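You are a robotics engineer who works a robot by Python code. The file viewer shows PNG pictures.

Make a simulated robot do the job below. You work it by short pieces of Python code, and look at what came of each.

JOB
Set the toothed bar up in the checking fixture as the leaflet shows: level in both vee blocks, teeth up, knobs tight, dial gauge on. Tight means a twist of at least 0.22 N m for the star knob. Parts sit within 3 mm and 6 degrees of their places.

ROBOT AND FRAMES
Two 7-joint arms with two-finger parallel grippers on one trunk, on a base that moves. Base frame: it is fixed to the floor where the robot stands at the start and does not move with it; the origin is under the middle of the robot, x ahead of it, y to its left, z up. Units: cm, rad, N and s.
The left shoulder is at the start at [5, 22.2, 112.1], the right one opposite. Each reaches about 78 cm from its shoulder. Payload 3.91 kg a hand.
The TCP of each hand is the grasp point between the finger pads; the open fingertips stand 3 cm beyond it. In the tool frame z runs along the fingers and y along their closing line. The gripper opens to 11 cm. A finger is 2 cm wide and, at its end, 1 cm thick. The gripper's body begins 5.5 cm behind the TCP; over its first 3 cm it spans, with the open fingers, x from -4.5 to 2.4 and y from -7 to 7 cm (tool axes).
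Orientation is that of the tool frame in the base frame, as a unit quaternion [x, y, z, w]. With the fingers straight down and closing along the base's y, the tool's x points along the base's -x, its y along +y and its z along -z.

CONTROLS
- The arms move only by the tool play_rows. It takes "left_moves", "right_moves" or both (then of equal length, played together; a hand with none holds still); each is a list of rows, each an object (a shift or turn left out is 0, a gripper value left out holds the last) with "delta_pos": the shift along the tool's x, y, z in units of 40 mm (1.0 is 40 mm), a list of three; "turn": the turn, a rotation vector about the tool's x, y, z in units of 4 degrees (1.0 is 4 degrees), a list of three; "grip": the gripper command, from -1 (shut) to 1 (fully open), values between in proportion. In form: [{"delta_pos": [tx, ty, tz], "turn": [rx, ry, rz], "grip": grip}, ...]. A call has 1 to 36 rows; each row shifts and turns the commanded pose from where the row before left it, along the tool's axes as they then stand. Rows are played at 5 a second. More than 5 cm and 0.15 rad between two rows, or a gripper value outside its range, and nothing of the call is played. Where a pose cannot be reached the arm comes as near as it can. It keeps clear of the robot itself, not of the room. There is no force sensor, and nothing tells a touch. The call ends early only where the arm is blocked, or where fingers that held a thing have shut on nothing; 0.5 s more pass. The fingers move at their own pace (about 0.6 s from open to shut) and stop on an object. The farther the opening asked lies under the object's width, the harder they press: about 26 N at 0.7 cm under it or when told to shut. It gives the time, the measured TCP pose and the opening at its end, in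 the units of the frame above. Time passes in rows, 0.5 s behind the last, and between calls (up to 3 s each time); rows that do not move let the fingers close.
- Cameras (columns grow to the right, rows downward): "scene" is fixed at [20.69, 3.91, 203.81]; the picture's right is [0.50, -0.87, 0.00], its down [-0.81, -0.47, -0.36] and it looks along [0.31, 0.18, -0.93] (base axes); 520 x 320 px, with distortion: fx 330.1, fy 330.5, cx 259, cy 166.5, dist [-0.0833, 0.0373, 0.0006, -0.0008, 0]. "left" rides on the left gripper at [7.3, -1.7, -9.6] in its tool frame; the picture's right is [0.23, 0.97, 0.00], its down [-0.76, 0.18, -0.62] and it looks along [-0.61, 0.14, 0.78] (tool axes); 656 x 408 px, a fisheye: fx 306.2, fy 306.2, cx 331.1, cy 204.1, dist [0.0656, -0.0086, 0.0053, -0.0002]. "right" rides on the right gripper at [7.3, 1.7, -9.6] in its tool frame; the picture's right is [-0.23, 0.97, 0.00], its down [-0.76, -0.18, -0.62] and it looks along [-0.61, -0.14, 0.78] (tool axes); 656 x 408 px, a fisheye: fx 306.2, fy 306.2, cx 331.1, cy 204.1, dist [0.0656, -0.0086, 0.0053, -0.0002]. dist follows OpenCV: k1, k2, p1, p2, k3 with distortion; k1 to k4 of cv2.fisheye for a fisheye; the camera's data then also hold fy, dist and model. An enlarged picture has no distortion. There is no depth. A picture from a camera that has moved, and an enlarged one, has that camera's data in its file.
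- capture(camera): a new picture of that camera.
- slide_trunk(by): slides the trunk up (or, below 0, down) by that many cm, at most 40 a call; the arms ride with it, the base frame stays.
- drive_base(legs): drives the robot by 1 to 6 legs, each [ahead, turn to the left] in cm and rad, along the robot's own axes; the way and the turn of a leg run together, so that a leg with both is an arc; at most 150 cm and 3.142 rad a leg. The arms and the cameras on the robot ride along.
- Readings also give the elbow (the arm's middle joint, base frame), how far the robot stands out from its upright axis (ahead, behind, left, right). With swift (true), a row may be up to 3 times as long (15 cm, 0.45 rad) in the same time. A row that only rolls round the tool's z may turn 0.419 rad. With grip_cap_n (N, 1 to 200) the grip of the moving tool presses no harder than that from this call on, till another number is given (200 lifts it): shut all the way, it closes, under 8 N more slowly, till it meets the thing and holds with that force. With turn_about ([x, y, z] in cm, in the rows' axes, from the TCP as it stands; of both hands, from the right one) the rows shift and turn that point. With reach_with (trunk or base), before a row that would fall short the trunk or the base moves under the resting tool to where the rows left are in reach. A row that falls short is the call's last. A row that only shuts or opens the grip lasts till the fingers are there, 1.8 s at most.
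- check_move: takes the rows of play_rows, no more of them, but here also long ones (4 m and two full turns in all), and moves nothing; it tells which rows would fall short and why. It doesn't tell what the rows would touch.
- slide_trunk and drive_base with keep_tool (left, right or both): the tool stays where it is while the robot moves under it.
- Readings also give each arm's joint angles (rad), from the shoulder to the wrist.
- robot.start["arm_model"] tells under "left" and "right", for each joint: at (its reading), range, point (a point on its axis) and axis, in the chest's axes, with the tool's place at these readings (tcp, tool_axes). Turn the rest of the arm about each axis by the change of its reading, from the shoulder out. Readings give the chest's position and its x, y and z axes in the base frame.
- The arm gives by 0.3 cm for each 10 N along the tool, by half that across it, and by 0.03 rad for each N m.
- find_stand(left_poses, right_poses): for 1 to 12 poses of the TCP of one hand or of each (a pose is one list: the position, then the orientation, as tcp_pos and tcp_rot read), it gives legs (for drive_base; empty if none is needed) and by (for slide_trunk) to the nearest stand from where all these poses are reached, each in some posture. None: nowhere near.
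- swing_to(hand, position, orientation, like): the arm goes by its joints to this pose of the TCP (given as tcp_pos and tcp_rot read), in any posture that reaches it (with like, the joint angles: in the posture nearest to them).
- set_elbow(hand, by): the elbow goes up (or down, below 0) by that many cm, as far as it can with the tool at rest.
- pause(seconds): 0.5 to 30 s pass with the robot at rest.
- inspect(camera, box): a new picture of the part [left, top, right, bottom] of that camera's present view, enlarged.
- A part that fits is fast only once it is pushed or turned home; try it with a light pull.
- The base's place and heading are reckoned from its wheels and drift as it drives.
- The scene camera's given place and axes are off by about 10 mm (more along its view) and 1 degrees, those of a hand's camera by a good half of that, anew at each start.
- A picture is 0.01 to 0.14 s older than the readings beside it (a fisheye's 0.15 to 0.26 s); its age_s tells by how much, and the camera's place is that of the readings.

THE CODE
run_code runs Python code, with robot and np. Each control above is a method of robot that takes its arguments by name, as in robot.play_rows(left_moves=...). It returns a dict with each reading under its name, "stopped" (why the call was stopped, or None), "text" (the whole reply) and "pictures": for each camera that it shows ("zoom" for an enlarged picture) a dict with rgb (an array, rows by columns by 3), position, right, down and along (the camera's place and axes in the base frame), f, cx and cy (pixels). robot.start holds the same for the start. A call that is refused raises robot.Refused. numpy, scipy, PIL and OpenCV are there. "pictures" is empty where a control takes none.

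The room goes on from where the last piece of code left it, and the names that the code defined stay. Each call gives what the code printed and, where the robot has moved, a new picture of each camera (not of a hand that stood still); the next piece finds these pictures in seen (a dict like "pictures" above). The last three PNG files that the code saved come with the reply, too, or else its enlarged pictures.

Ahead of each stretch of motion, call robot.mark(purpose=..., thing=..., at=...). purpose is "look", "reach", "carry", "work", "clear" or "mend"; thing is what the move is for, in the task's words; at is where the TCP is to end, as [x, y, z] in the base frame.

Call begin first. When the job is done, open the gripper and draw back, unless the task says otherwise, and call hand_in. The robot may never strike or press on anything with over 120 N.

Request:
begin()

```text
The code runs in /workdir/runs/start0.
time_s: 0.0
left_tcp_pos: [22.76, 25.35, 125.72]
left_tcp_rot: [-0.001, 1.0, 0.0, 0.0]
left_gripper_width: 10.98
left_joint angles: [0.19, 2.349, 0.654, 1.902, -0.483, 1.897, -2.407]
left_elbow: [2.42, 42.64, 133.88]
right_tcp_pos: [34.08, 1.49, 113.42]
right_tcp_rot: [0.0, 1.0, 0.0, 0.0]
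right_gripper_width: 10.99
right_joint angles: [1.798, 0.136, -1.127, 1.653, -1.281, 2.011, -1.51]
right_elbow: [33.85, -24.92, 119.46]
trunk travel left (down, up): [-36.3, 12.0]
robot x, y, heading: [0.43, 0.39, 0.004]
stands out: [40.2, 29.3, 50.0, 30.5]
chest position: [0.04, -0.06, 112.08]
chest axes: [[1.0, 0.0, 0.0], [0.0, 1.0, 0.0], [0.0, 0.0, 1.0]]
at 0 s; pictures: scene, right, left
```

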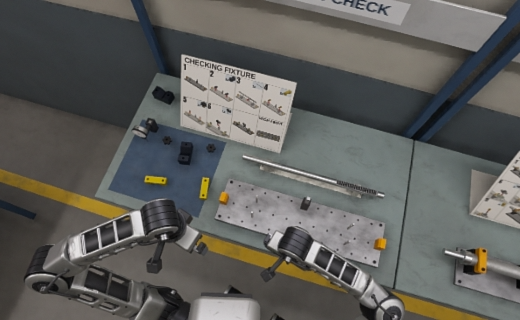

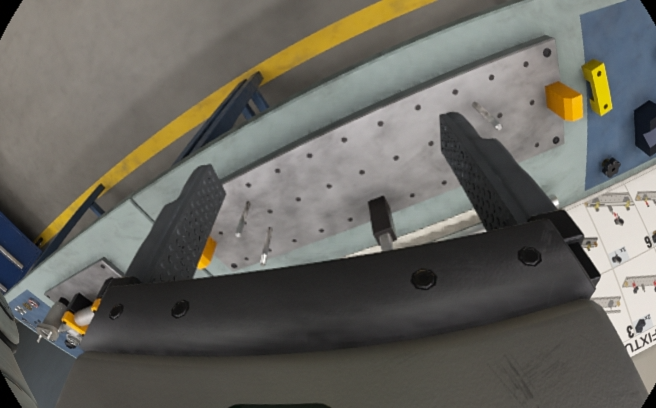

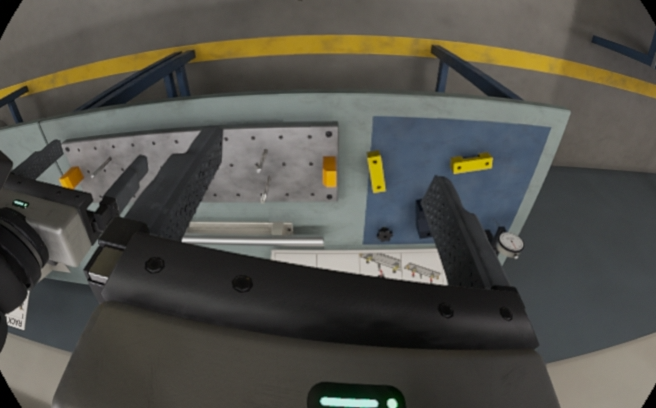

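```python
from PIL import Image
import cv2, json
print(robot.start.keys())
print(robot.start['text'] if 'text' in robot.start else '')
r=robot.inspect(camera='scene', box=[175,50,300,155])
z=r['pictures']['zoom']; print(z['rgb'].shape, {k:v for k,v in z.items() if k!='rgb'})
print(r['text'])
```

```text
dict_keys(['stopped', 'text', 'time_s', 'left_tcp_pos', 'left_tcp_rot', 'left_gripper_width', 'left_joint angles', 'left_elbow', 'right_tcp_pos', 'right_tcp_rot', 'right_gripper_width', 'right_joint angles', 'right_elbow', 'trunk travel left (down, up)', 'robot x, y, heading', 'stands out', 'chest position', 'chest axes', 'pictures', 'arm_model'])
time_s: 0.0
left_tcp_pos: [22.76, 25.35, 125.72]
left_tcp_rot: [-0.001, 1.0, 0.0, 0.0]
left_gripper_width: 10.98
left_joint angles: [0.19, 2.349, 0.654, 1.902, -0.483, 1.897, -2.407]
left_elbow: [2.42, 42.64, 133.88]
right_tcp_pos: [34.08, 1.49, 113.42]
right_tcp_rot: [0.0, 1.0, 0.0, 0.0]
right_gripper_width: 10.99
right_joint angles: [1.798, 0.136, -1.127, 1.653, -1.281, 2.011, -1.51]
right_elbow: [33.85, -24.92, 119.46]
trunk travel left (down, up): [-36.3, 12.0]
robot x, y, heading: [0.43, 0.39, 0.004]
stands out: [40.2, 29.3, 50.0, 30.5]
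chest position: [0.04, -0.06, 112.08]
chest axes: [[1.0, 0.0, 0.0], [0.0, 1.0, 0.0], [0.0, 0.0, 1.0]]
(321, 520, 3) {'position': array([ 20.69,   3.91, 203.81]), 'right': array([ 0.5015, -0.8652,  0.    ]), 'down': array([-0.806 , -0.4672, -0.3633]), 'along': array([ 0.3143,  0.1822, -0.9317]), 'f': 993.5, 'cx': 325.6, 'cy': 355.6, 'age_s': 0.088}
3.01 times; it has an f, cx and cy of its own
at 0 s; pictures: 002_zoom.png
```

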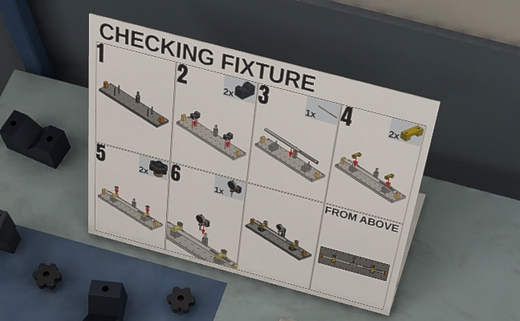

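```python
def zoom(cam, box, name=None, scale=2):
    r=robot.inspect(camera=cam, box=box)
    z=r['pictures']['zoom']
    if name:
        im=Image.fromarray(z['rgb']); im=im.resize((im.width*scale, im.height*scale), Image.LANCZOS); im.save(name)
    return z
z1=zoom('scene',[180,60,240,100],'a1.png')
z2=zoom('scene',[232,70,296,115],'a2.png')
z3=zoom('scene',[178,95,238,140],'a3.png')
print(robot.start['arm_model'])
```

```text
{'left': {'at': [0.19007, 2.34869, 0.6545, 1.90154, -0.48311, 1.89717, -2.40629], 'range': [[-1.15192, 2.96706], [-0.40143, 2.56563], [-2.56563, 2.56563], [0.03491, 2.51327], [-2.86234, 2.86234], [-2.00713, 2.00713], [-3.00197, 3.00197]], 'point': [[5.0, 15.78, 0.0], [5.0, 22.22, 0.0], [3.82, 28.58, 6.15], [2.45, 42.57, 21.66], [9.12, 37.79, 26.29], [22.88, 25.34, 32.57], [22.88, 25.34, 27.07]], 'axis': [[0.0, -1.0, 0.0], [0.982, 0.0, 0.1889], [0.1326, -0.7124, -0.6891], [0.7045, 0.5567, -0.4401], [-0.7024, 0.6354, -0.3208], [0.6708, 0.7416, 0.0], [-0.0001, 0.0001, 1.0]], 'slides': [False, False, False, False, False, False, False], 'tcp': [22.88, 25.34, 13.57], 'tool_axes': [[-1.0, -0.0001, -0.0001], [-0.0001, 1.0, -0.0001], [0.0001, -0.0001, -1.0]]}, 'right': {'at': [1.79821, 0.13544, -1.12801, 1.65195, -1.2809, 2.00992, -1.50919], 'range': [[-1.15192, 2.96706], [-0.40143, 2.56563], [-2.56563, 2.56563], [0.03491, 2.51327], [-2.86234, 2.86234], [-2.00713, 2.00713], [-3.00197, 3.00197]], 'point': [[5.0, -15.78, 0.0], [5.0, -22.22, 0.0], [13.62, -23.43, 1.99], [33.77, -24.45, 7.54], [35.18, -16.25, 11.98], [34.09, 1.44, 20.31], [34.09, 1.44, 14.81]], 'axis': [[0.0, -1.0, 0.0], [0.2255, 0.0, -0.9742], [0.9653, -0.1351, 0.2234], [-0.2601, -0.4246, 0.8672], [-0.0561, 0.9033, 0.4254], [-0.9981, -0.0619, -0.0001], [0.0001, 0.0003, -1.0]], 'slides': [False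, False, False, False, False, False, False], 'tcp': [34.09, 1.44, 1.31], 'tool_axes': [[-1.0, -0.0003, -0.0001], [-0.0003, 1.0, 0.0003], [0.0001, 0.0003, -1.0]]}}
at 0 s; pictures: a1.png, a2.png, a3.png
```

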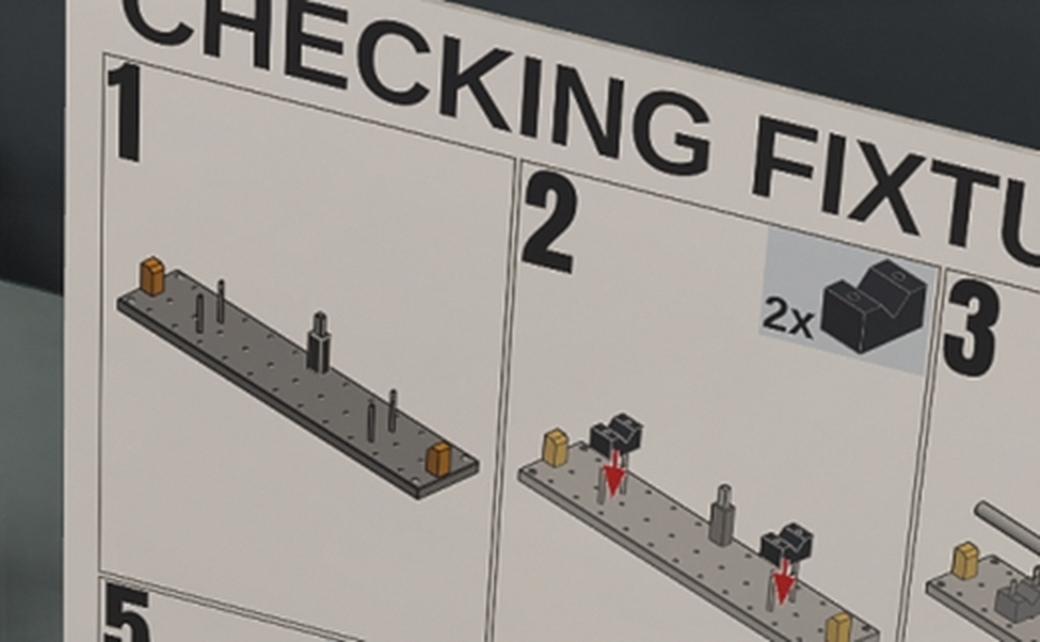

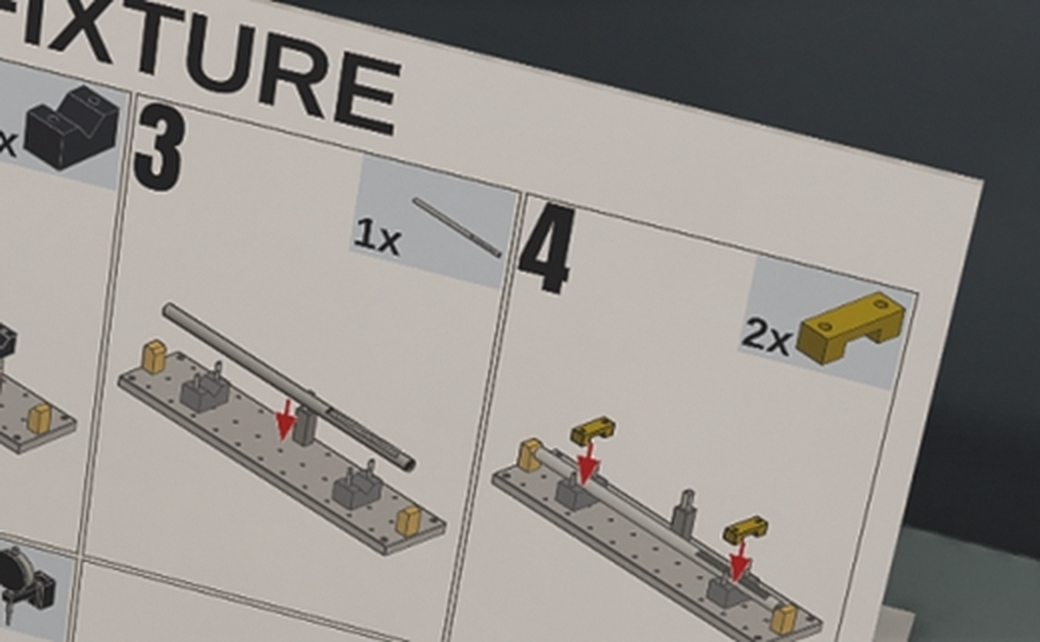

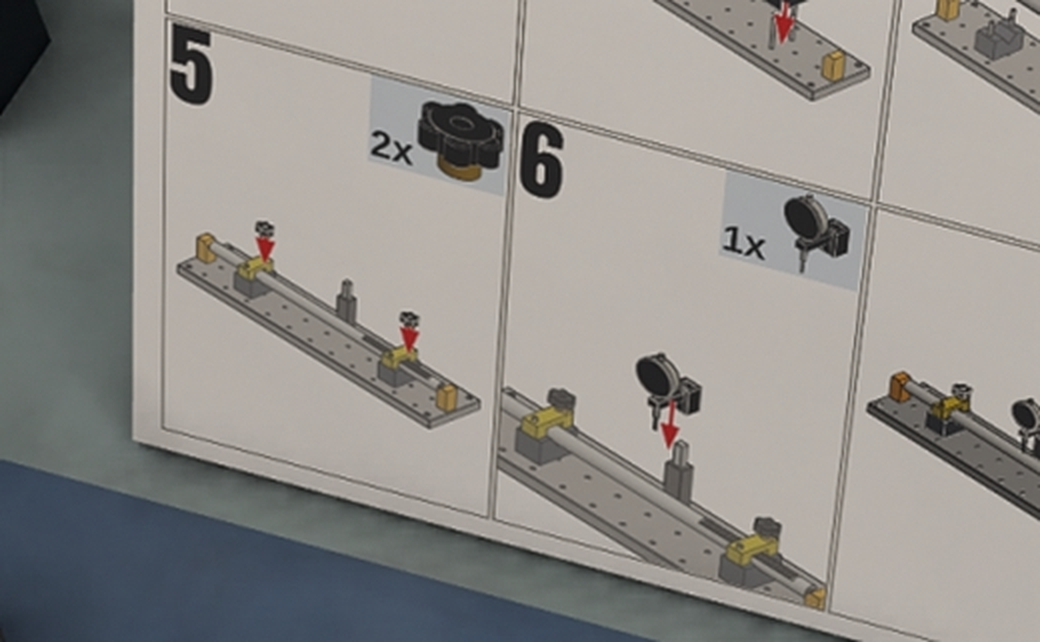

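```python
z1=zoom('scene',[228,108,288,148],'a1.png')
z2=zoom('scene',[120,80,230,205],'a2.png')
z3=zoom('scene',[210,145,400,270],'a3.png')
```

```text
at 0 s; pictures: a1.png, a2.png, a3.png
```

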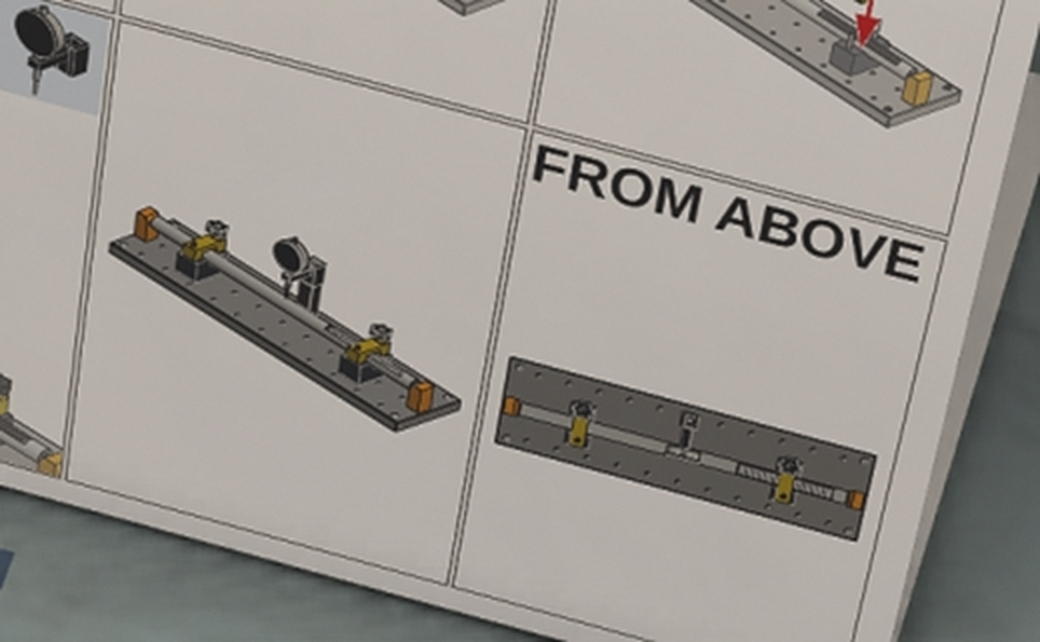

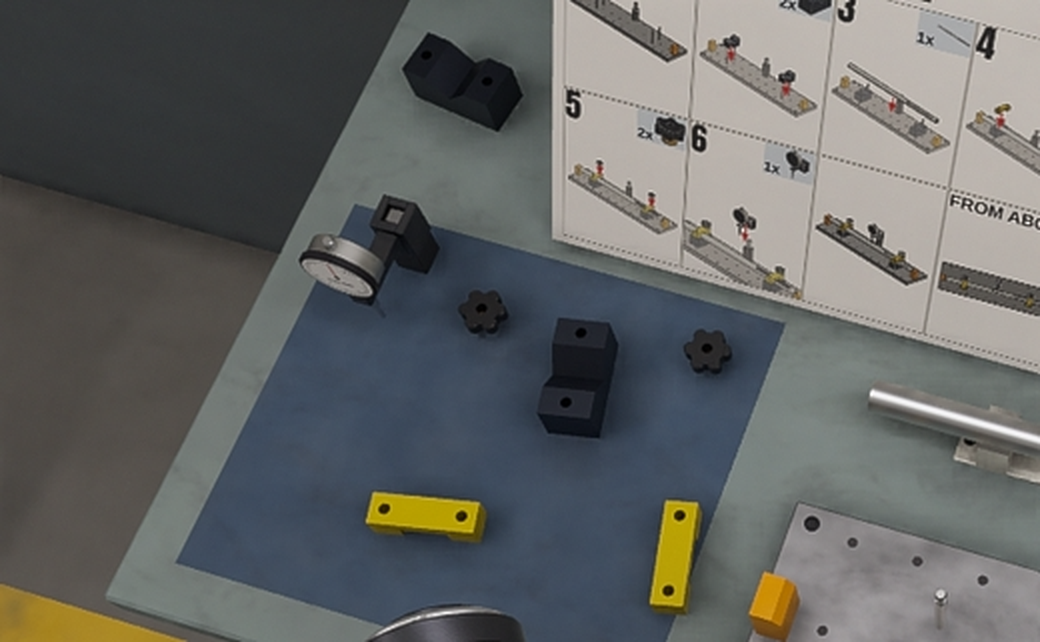

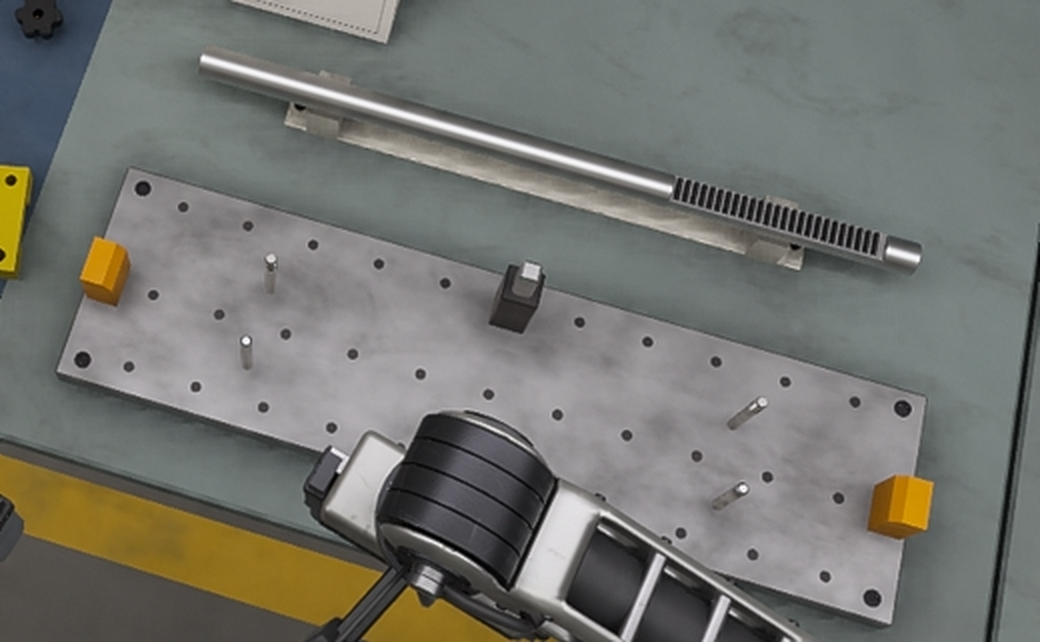

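```python
Z={}
Z['gauge']=zoom('scene',[118,105,184,145],'a1.png')
Z['v1']=zoom('scene',[158,130,224,170],'a2.png')
Z['v2']=zoom('scene',[135,78,195,115],'a3.png')
for k in Z: print(k,{a:b for a,b in Z[k].items() if a!='rgb'})
for k,v in robot.start['pictures'].items(): print(k,{a:b for a,b in v.items() if a!='rgb'})
```

```text
gauge {'position': array([ 20.69,   3.91, 203.81]), 'right': array([ 0.5015, -0.8652,  0.    ]), 'down': array([-0.806 , -0.4672, -0.3633]), 'along': array([ 0.3143,  0.1822, -0.9317]), 'f': 2525.7, 'cx': 1096.4, 'cy': 481.9, 'age_s': 0.088}
v1 {'position': array([ 20.69,   3.91, 203.81]), 'right': array([ 0.5015, -0.8652,  0.    ]), 'down': array([-0.806 , -0.4672, -0.3633]), 'along': array([ 0.3143,  0.1822, -0.9317]), 'f': 2568.9, 'cx': 792.2, 'cy': 289.7, 'age_s': 0.088}
v2 {'position': array([ 20.69,   3.91, 203.81]), 'right': array([ 0.5015, -0.8652,  0.    ]), 'down': array([-0.806 , -0.4672, -0.3633]), 'along': array([ 0.3143,  0.1822, -0.9317]), 'f': 2770.4, 'cx': 1058.3, 'cy': 754.8, 'age_s': 0.088}
scene {'position': array([ 20.69,   3.91, 203.81]), 'right': array([ 0.5015, -0.8652,  0.    ]), 'down': array([-0.806 , -0.4672, -0.3633]), 'along': array([ 0.3143,  0.1822, -0.9317]), 'f': 330.1, 'cx': 259.0, 'cy': 166.5, 'fy': 330.5, 'dist': array([-0.0833,  0.0373,  0.0006, -0.0008,  0.    ]), 'model': 'radial', 'age_s': 0.088}
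right {'position': array([ 26.78,   3.15, 122.95]), 'right': array([2.291e-01, 9.734e-01, 2.000e-04]), 'down': array([ 0.7602, -0.179 ,  0.6245]), 'along': array([ 0.6079, -0.1429, -0.781 ]), 'f': 306.2, 'cx': 331.1, 'cy': 204.1, 'fy': 306.2, 'dist': array([ 0.0656, -0.0086,  0.0053, -0.0002]), 'model': 'fisheye', 'age_s': 0.215}
left {'position': array([ 15.61,  23.6 , 135.15]), 'right': array([-2.290e-01,  9.734e-01, -5.000e-04]), 'down': array([0.7602, 0.1791, 0.6244]), 'along': array([ 0.608 ,  0.1425, -0.781 ]), 'f': 306.2, 'cx': 331.1, 'cy': 204.1, 'fy': 306.2, 'dist': array([ 0.0656, -0.0086,  0.0053, -0.0002]), 'model': 'fisheye', 'age_s': 0.179}
at 0 s; pictures: a1.png, a2.png, a3.png
```

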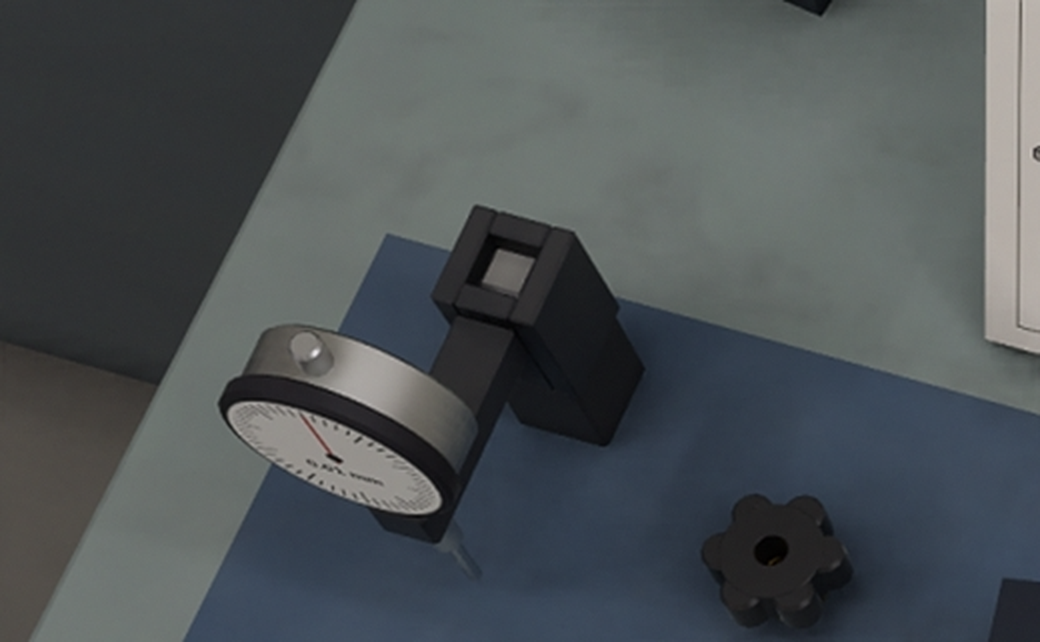

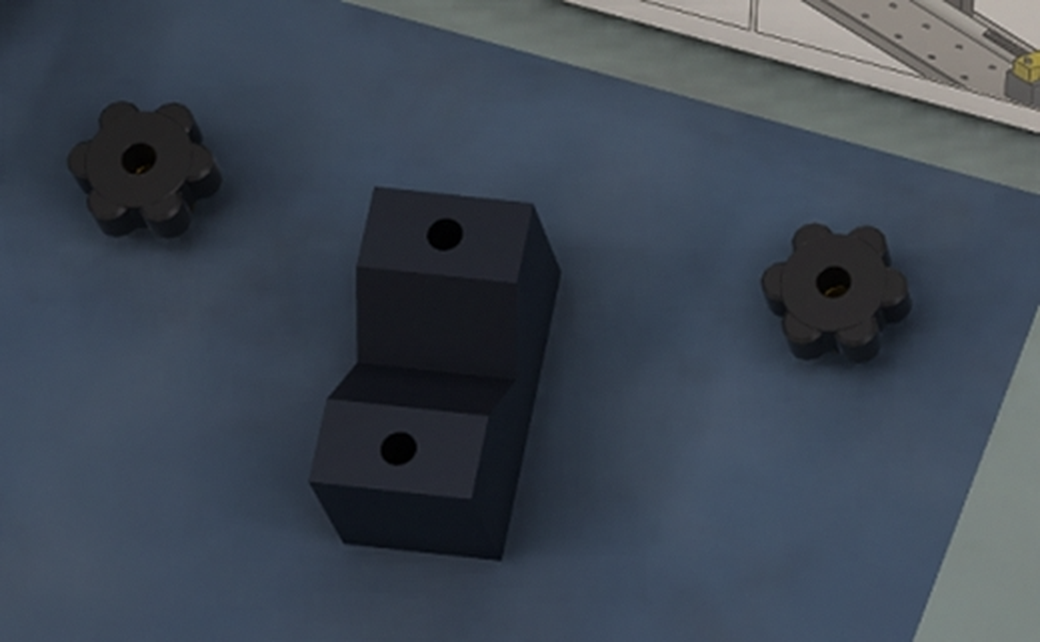

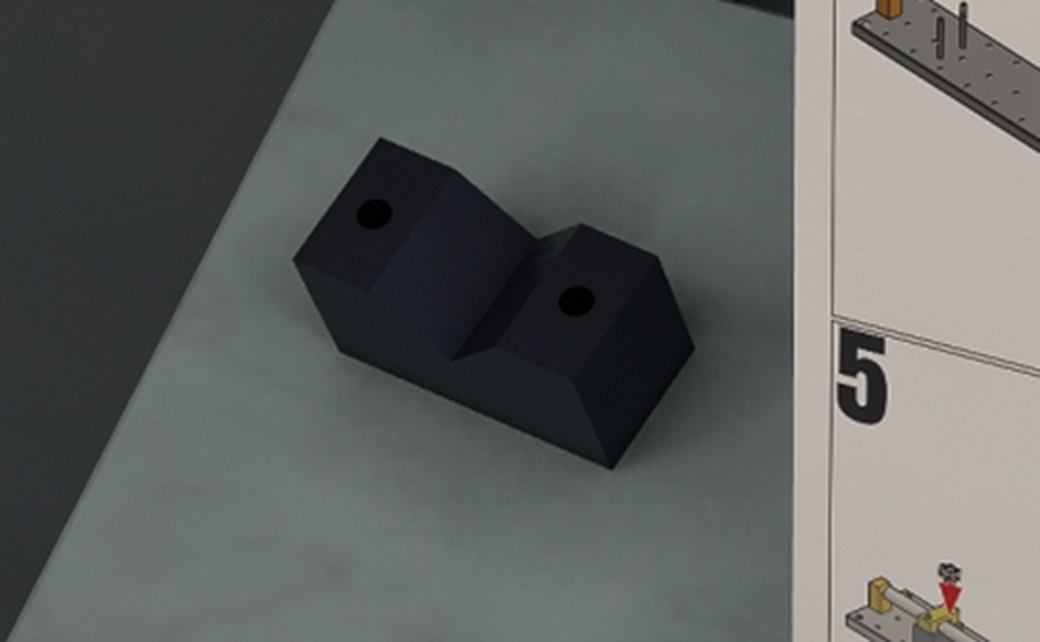

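```python
from scipy.spatial.transform import Rotation as Rot
def ray(p,u,v):
    if p.get('model')=='fisheye':
        K=np.array([[p['f'],0,p['cx']],[0,p['fy'],p['cy']],[0,0,1]])
        x,y=cv2.fisheye.undistortPoints(np.array([[[u,v]]],float),K,np.array(p['dist'],float))[0,0]
    elif p.get('model')=='radial':
        K=np.array([[p['f'],0,p['cx']],[0,p['fy'],p['cy']],[0,0,1]])
        x,y=cv2.undistortPoints(np.array([[[u,v]]],float),K,np.array(p['dist'],float))[0,0]
    else:
        x=(u-p['cx'])/p['f']; y=(v-p['cy'])/p['f']
    d=np.array(p['right'])*x+np.array(p['down'])*y+np.array(p['along'])
    return np.array(p['position'],float), d/np.linalg.norm(d)
def proj(p,P):
    P=np.atleast_2d(np.array(P,float))-p['position']
    c=np.stack([P@p['right'],P@p['down'],P@p['along']],1)
    if p.get('model')=='fisheye':
        K=np.array([[p['f'],0,p['cx']],[0,p['fy'],p['cy']],[0,0,1]])
        return cv2.fisheye.projectPoints(c[None],np.zeros(3),np.zeros(3),K,np.array(p['dist'],float))[0][0]
    if p.get('model')=='radial':
        K=np.array([[p['f'],0,p['cx']],[0,p['fy'],p['cy']],[0,0,1]])
        return cv2.projectPoints(c,np.zeros(3),np.zeros(3),K,np.array(p['dist'],float))[0][:,0]
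    return np.stack([p['f']*c[:,0]/c[:,2]+p['cx'],p['f']*c[:,1]/c[:,2]+p['cy']],1)
def s2(u,v): return ((u+0.5)/2-0.5,(v+0.5)/2-0.5)   # from 2x saved picture
def onz(p,u,v,z):
    o,d=ray(p,u,v); return o+d*(z-o[2])/d[2]
def tri(rays):
    A=np.zeros((3,3));b=np.zeros(3)
    for o,d in rays:
        M=np.eye(3)-np.outer(d,d);A+=M;b+=M@o
    X=np.linalg.solve(A,b)
    return X,[round(float(np.linalg.norm(np.cross(X-o,d))),2) for o,d in rays]
Z['sL']=zoom('scene',[208,172,288,222],'a1.png')
Z['lL']=zoom('left',[215,110,375,210],'a2.png')
Z['rL']=zoom('right',[430,25,630,165],'a3.png')
```

```text
at 0 s; pictures: a1.png, a2.png, a3.png
```

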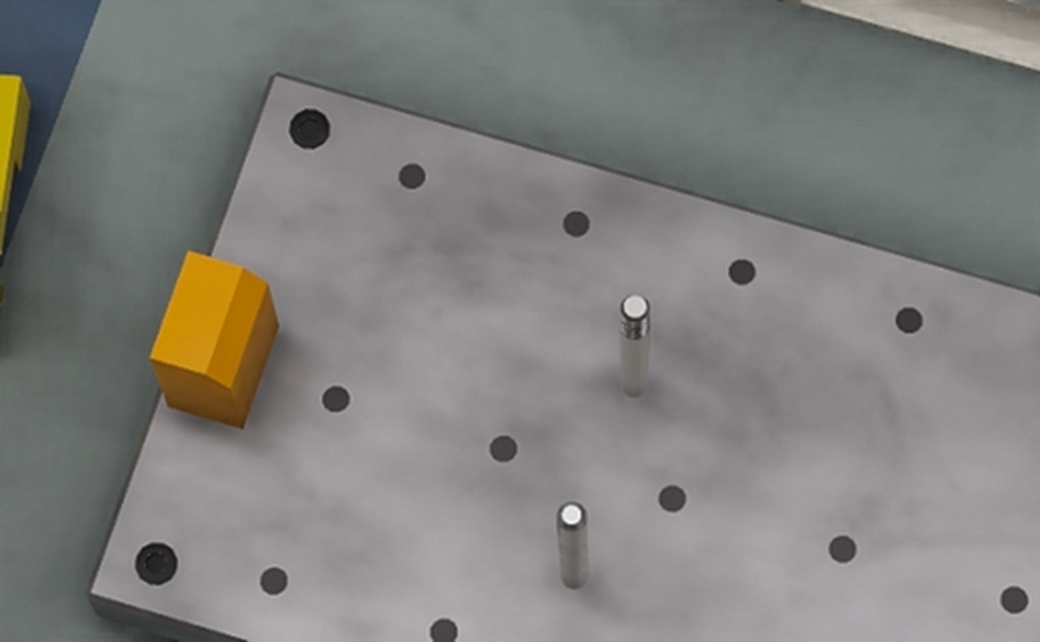

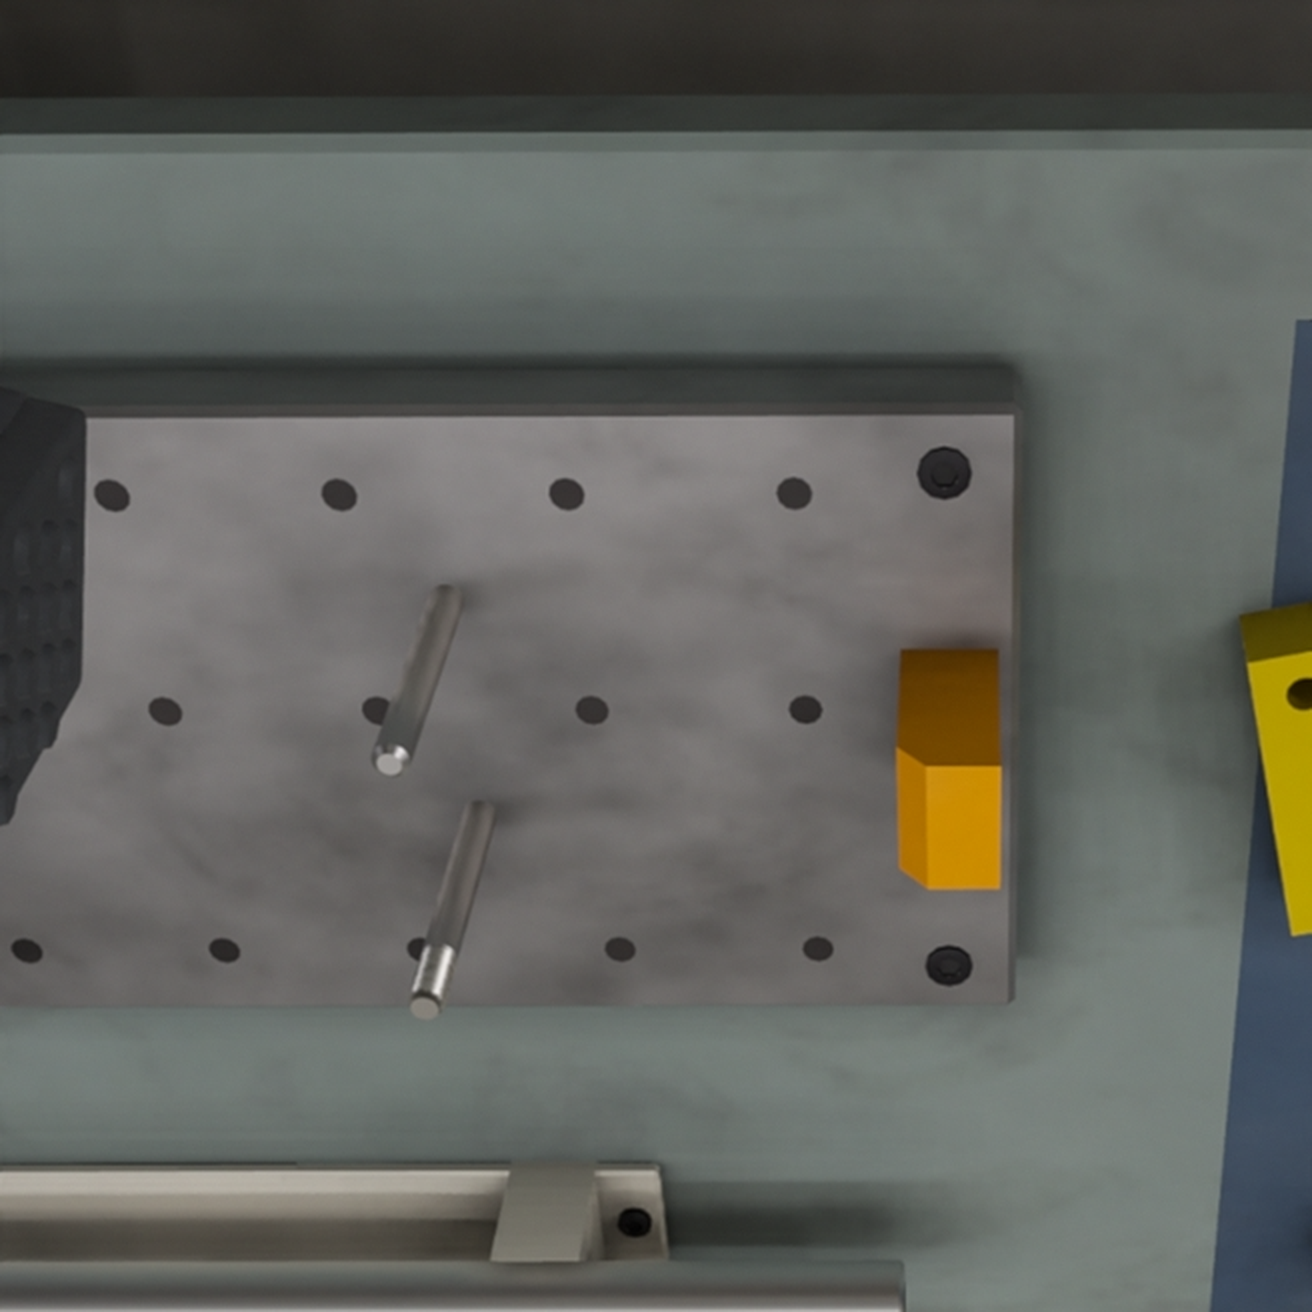

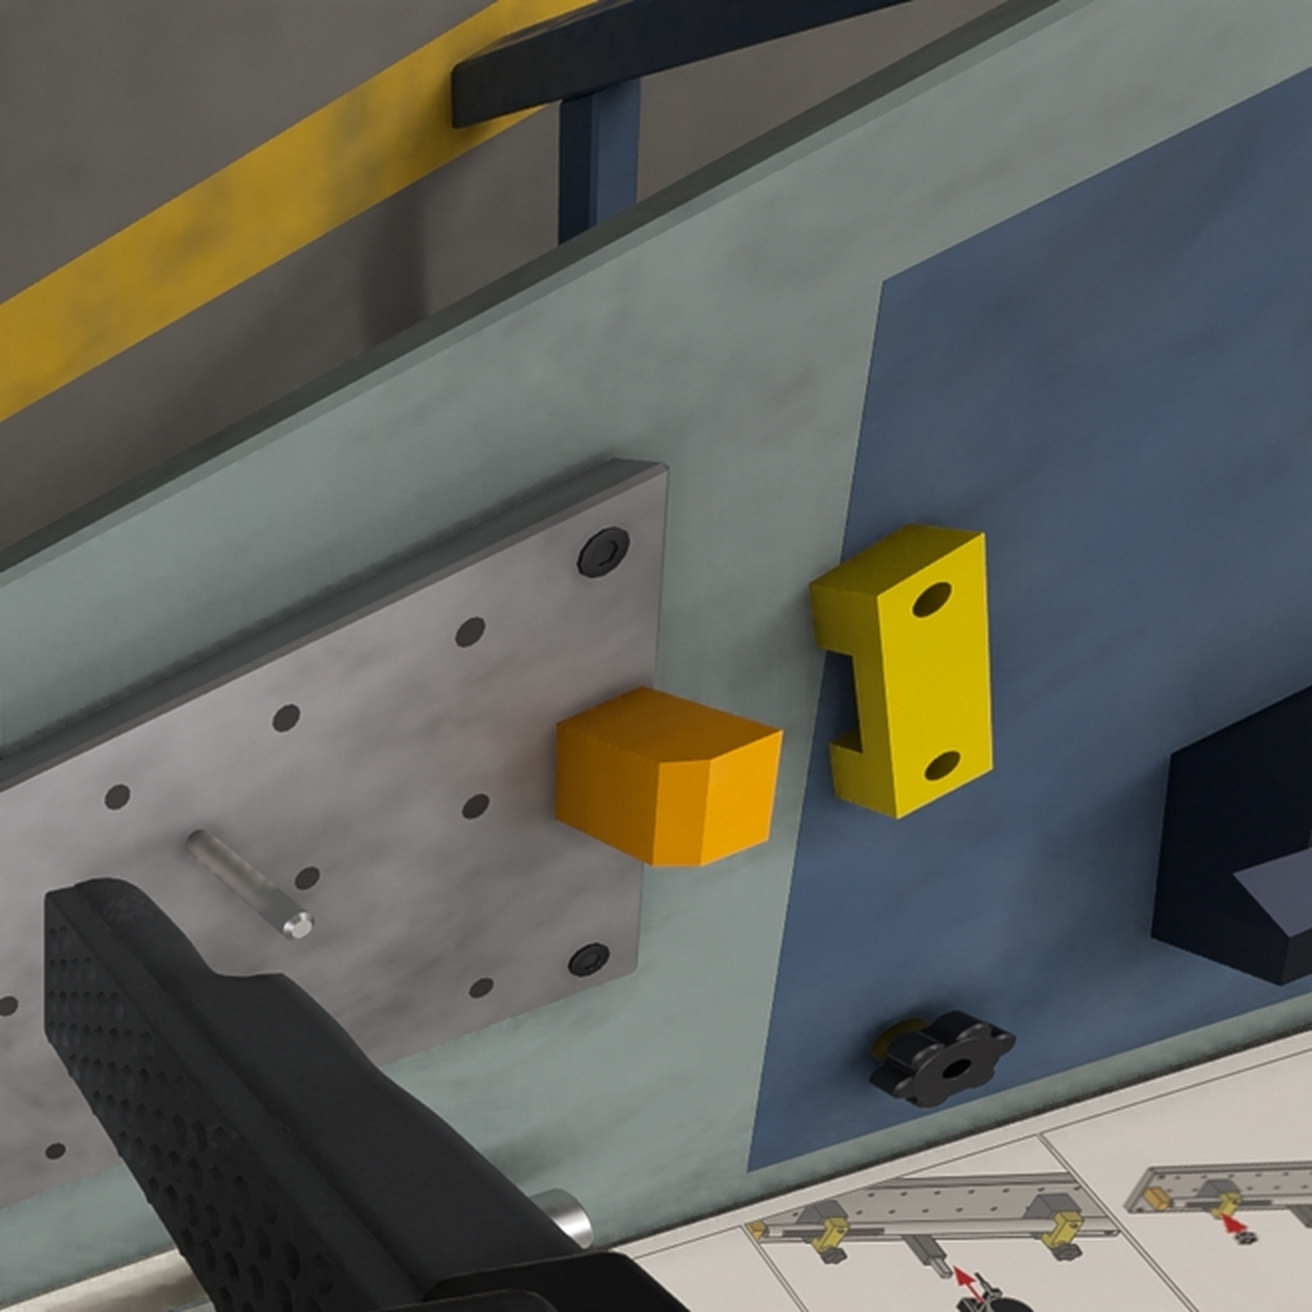

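```python
for k in ['sL','lL','rL']: print(k,Z[k]['rgb'].shape,{a:b for a,b in Z[k].items() if a!='rgb'})
def T(**kw):
    return tri([ray(Z[k],*s2(*v)) for k,v in kw.items()])
np.set_printoptions(precision=2,suppress=True)
pts={'screw near':dict(sL=(156,564),lL=(944,473),rL=(603,552)),
'screw far':dict(sL=(310,129),lL=(948,965),rL=(589,959)),
'h near':dict(sL=(273,581),lL=(794,493),rL=(470,632)),
'h mid':dict(sL=(336,399),lL=(805,710),rL=(476,806)),
'h far':dict(sL=(412,176),lL=(818,949),rL=(481,988)),
'pin top':dict(sL=(571,514),lL=(390,763),rL=(301,927)),
'stud top':dict(sL=(635,306),lL=(426,1007)),
}
for n,v in pts.items():
    print(n,T(**v), T(**{k:x for k,x in v.items() if k!='sL'}) if len(v)==3 else '')
```

```text
sL (321, 520, 3) {'position': array([ 20.69,   3.91, 203.81]), 'right': array([ 0.5015, -0.8652,  0.    ]), 'down': array([-0.806 , -0.4672, -0.3633]), 'along': array([ 0.3143,  0.1822, -0.9317]), 'f': 2110.6, 'cx': 330.4, 'cy': -34.9, 'age_s': 0.088}
lL (656, 656, 3) {'position': array([ 15.61,  23.6 , 135.15]), 'right': array([-2.290e-01,  9.734e-01, -5.000e-04]), 'down': array([0.7602, 0.1791, 0.6244]), 'along': array([ 0.608 ,  0.1425, -0.781 ]), 'f': 1186.1, 'cx': 480.4, 'cy': 510.6, 'age_s': 0.179}
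rL (656, 656, 3) {'position': array([ 26.78,   3.15, 122.95]), 'right': array([2.291e-01, 9.734e-01, 2.000e-04]), 'down': array([ 0.7602, -0.179 ,  0.6245]), 'along': array([ 0.6079, -0.1429, -0.781 ]), 'f': 543.2, 'cx': -181.4, 'cy': 614.4, 'age_s': 0.215}
screw near (array([36.89, 28.53, 88.26]), [0.86, 0.67, 0.54]) (array([37.26, 28.26, 88.02]), [0.41, 0.41])
screw far (array([49.66, 31.52, 88.54]), [0.76, 0.49, 0.52]) (array([50.19, 31.39, 88.1 ]), [0.3, 0.3])
h near (array([38.11, 25.46, 88.29]), [0.87, 0.61, 0.59]) (array([38.57, 25.24, 87.85]), [0.38, 0.38])
h mid (array([43.31, 26.68, 88.44]), [0.81, 0.54, 0.57]) (array([43.87, 26.53, 87.9 ]), [0.34, 0.34])
h far (array([49.93, 28.25, 88.53]), [0.76, 0.45, 0.57]) (array([50.63, 28.18, 87.88]), [0.27, 0.27])
pin top (array([42.41, 18.4 , 95.18]), [0.73, 0.43, 0.61]) (array([43.1 , 18.23, 94.45]), [0.27, 0.27])
stud top (array([47.06, 19.93, 97.54]), [0.09, 0.09])
at 0 s; pictures: none, as the robot has not moved
```

```python
Z['sM']=zoom('scene',[268,180,348,230],'a1.png')
Z['sR']=zoom('scene',[312,212,396,268],'a2.png')
Z['rR']=zoom('right',[190,150,330,290],'a3.png')
```

```text
at 0 s; pictures: a1.png, a2.png, a3.png
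```

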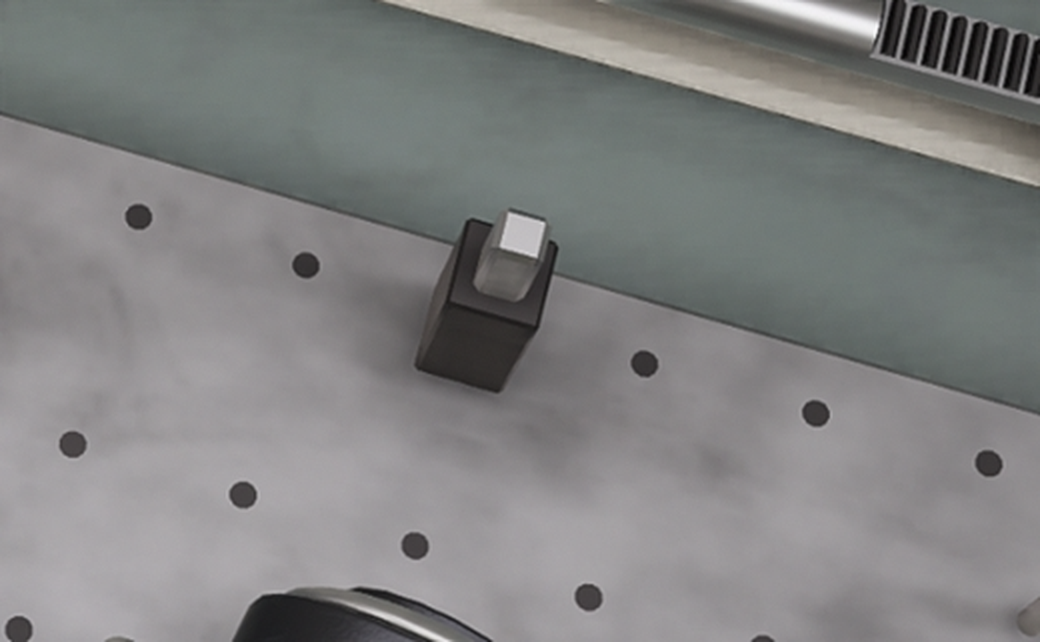

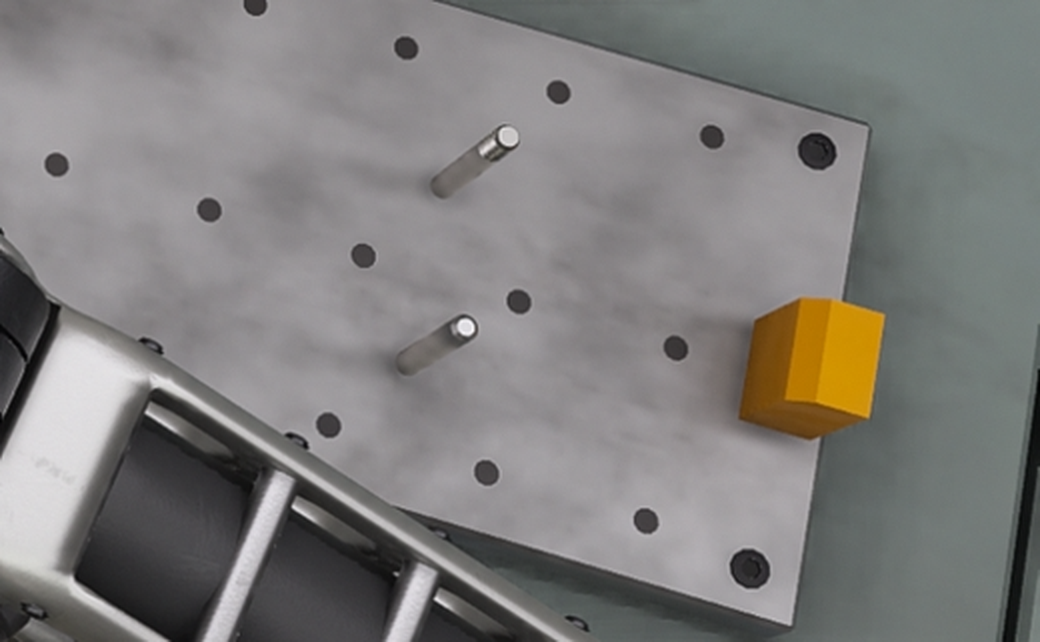

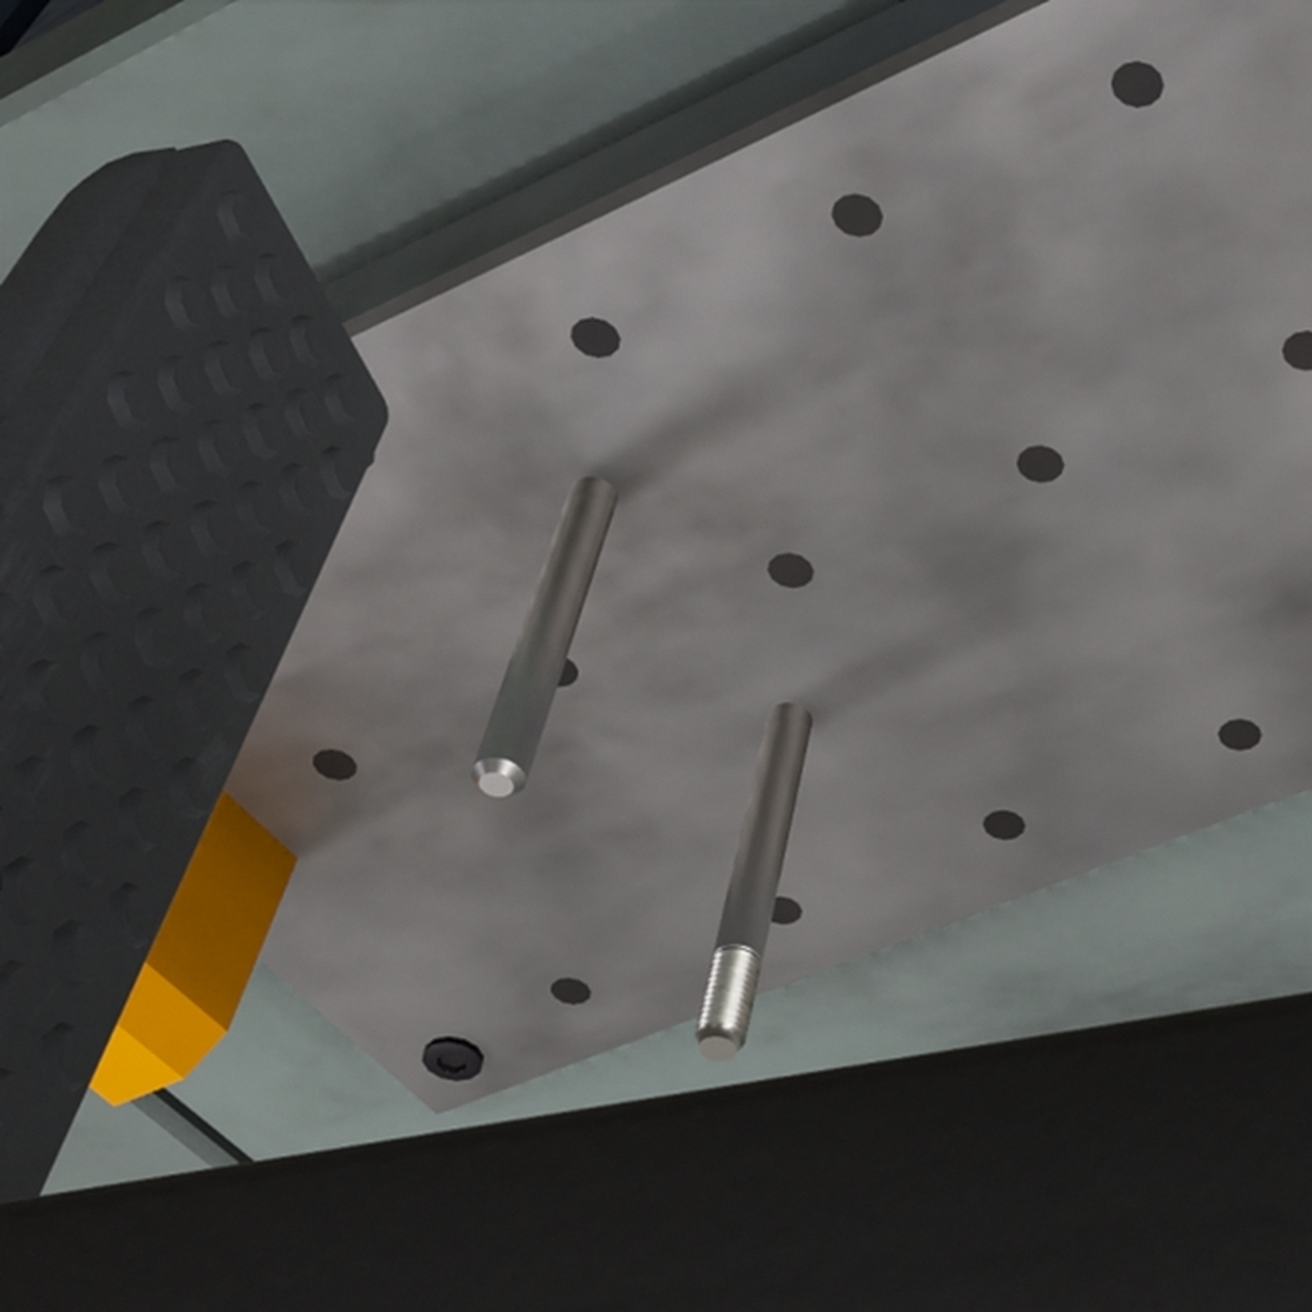

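```python
for k,l in {'sL':[(273,581),(336,399),(412,176),(576,224),(742,272),(908,320),(156,564),(310,129)],'sR':[(645,521),(675,348),(711,136),(558,92),(750,568),(817,151)]}.items():
    for uv in l: print(k,uv,onz(Z[k],*s2(*uv),88.2))
Z['rM']=zoom('right',[270,70,470,250],'a1.png')
Z['lR']=zoom('left',[50,110,200,220],'a2.png')
Z['lP']=zoom('left',[350,110,540,270],'a3.png')
```

```text
sL (273, 581) [37.55 26.13 88.2 ]
sL (336, 399) [42.84 27.35 88.2 ]
sL (412, 176) [49.55 28.92 88.2 ]
sL (576, 224) [50.67 24.11 88.2 ]
sL (742, 272) [51.81 19.29 88.2 ]
sL (908, 320) [52.94 14.52 88.2 ]
sL (156, 564) [36.32 29.19 88.2 ]
sL (310, 129) [49.29 32.21 88.2 ]
sR (645, 521) [ 48.89 -21.97  88.2 ]
sR (675, 348) [ 54.16 -20.71  88.2 ]
sR (711, 136) [ 60.86 -19.07  88.2 ]
sR (558, 92) [ 59.72 -14.3   88.2 ]
sR (750, 568) [ 49.21 -25.29  88.2 ]
sR (817, 151) [ 62.1  -22.16  88.2 ]
at 0 s; pictures: a1.png, a2.png, a3.png
```

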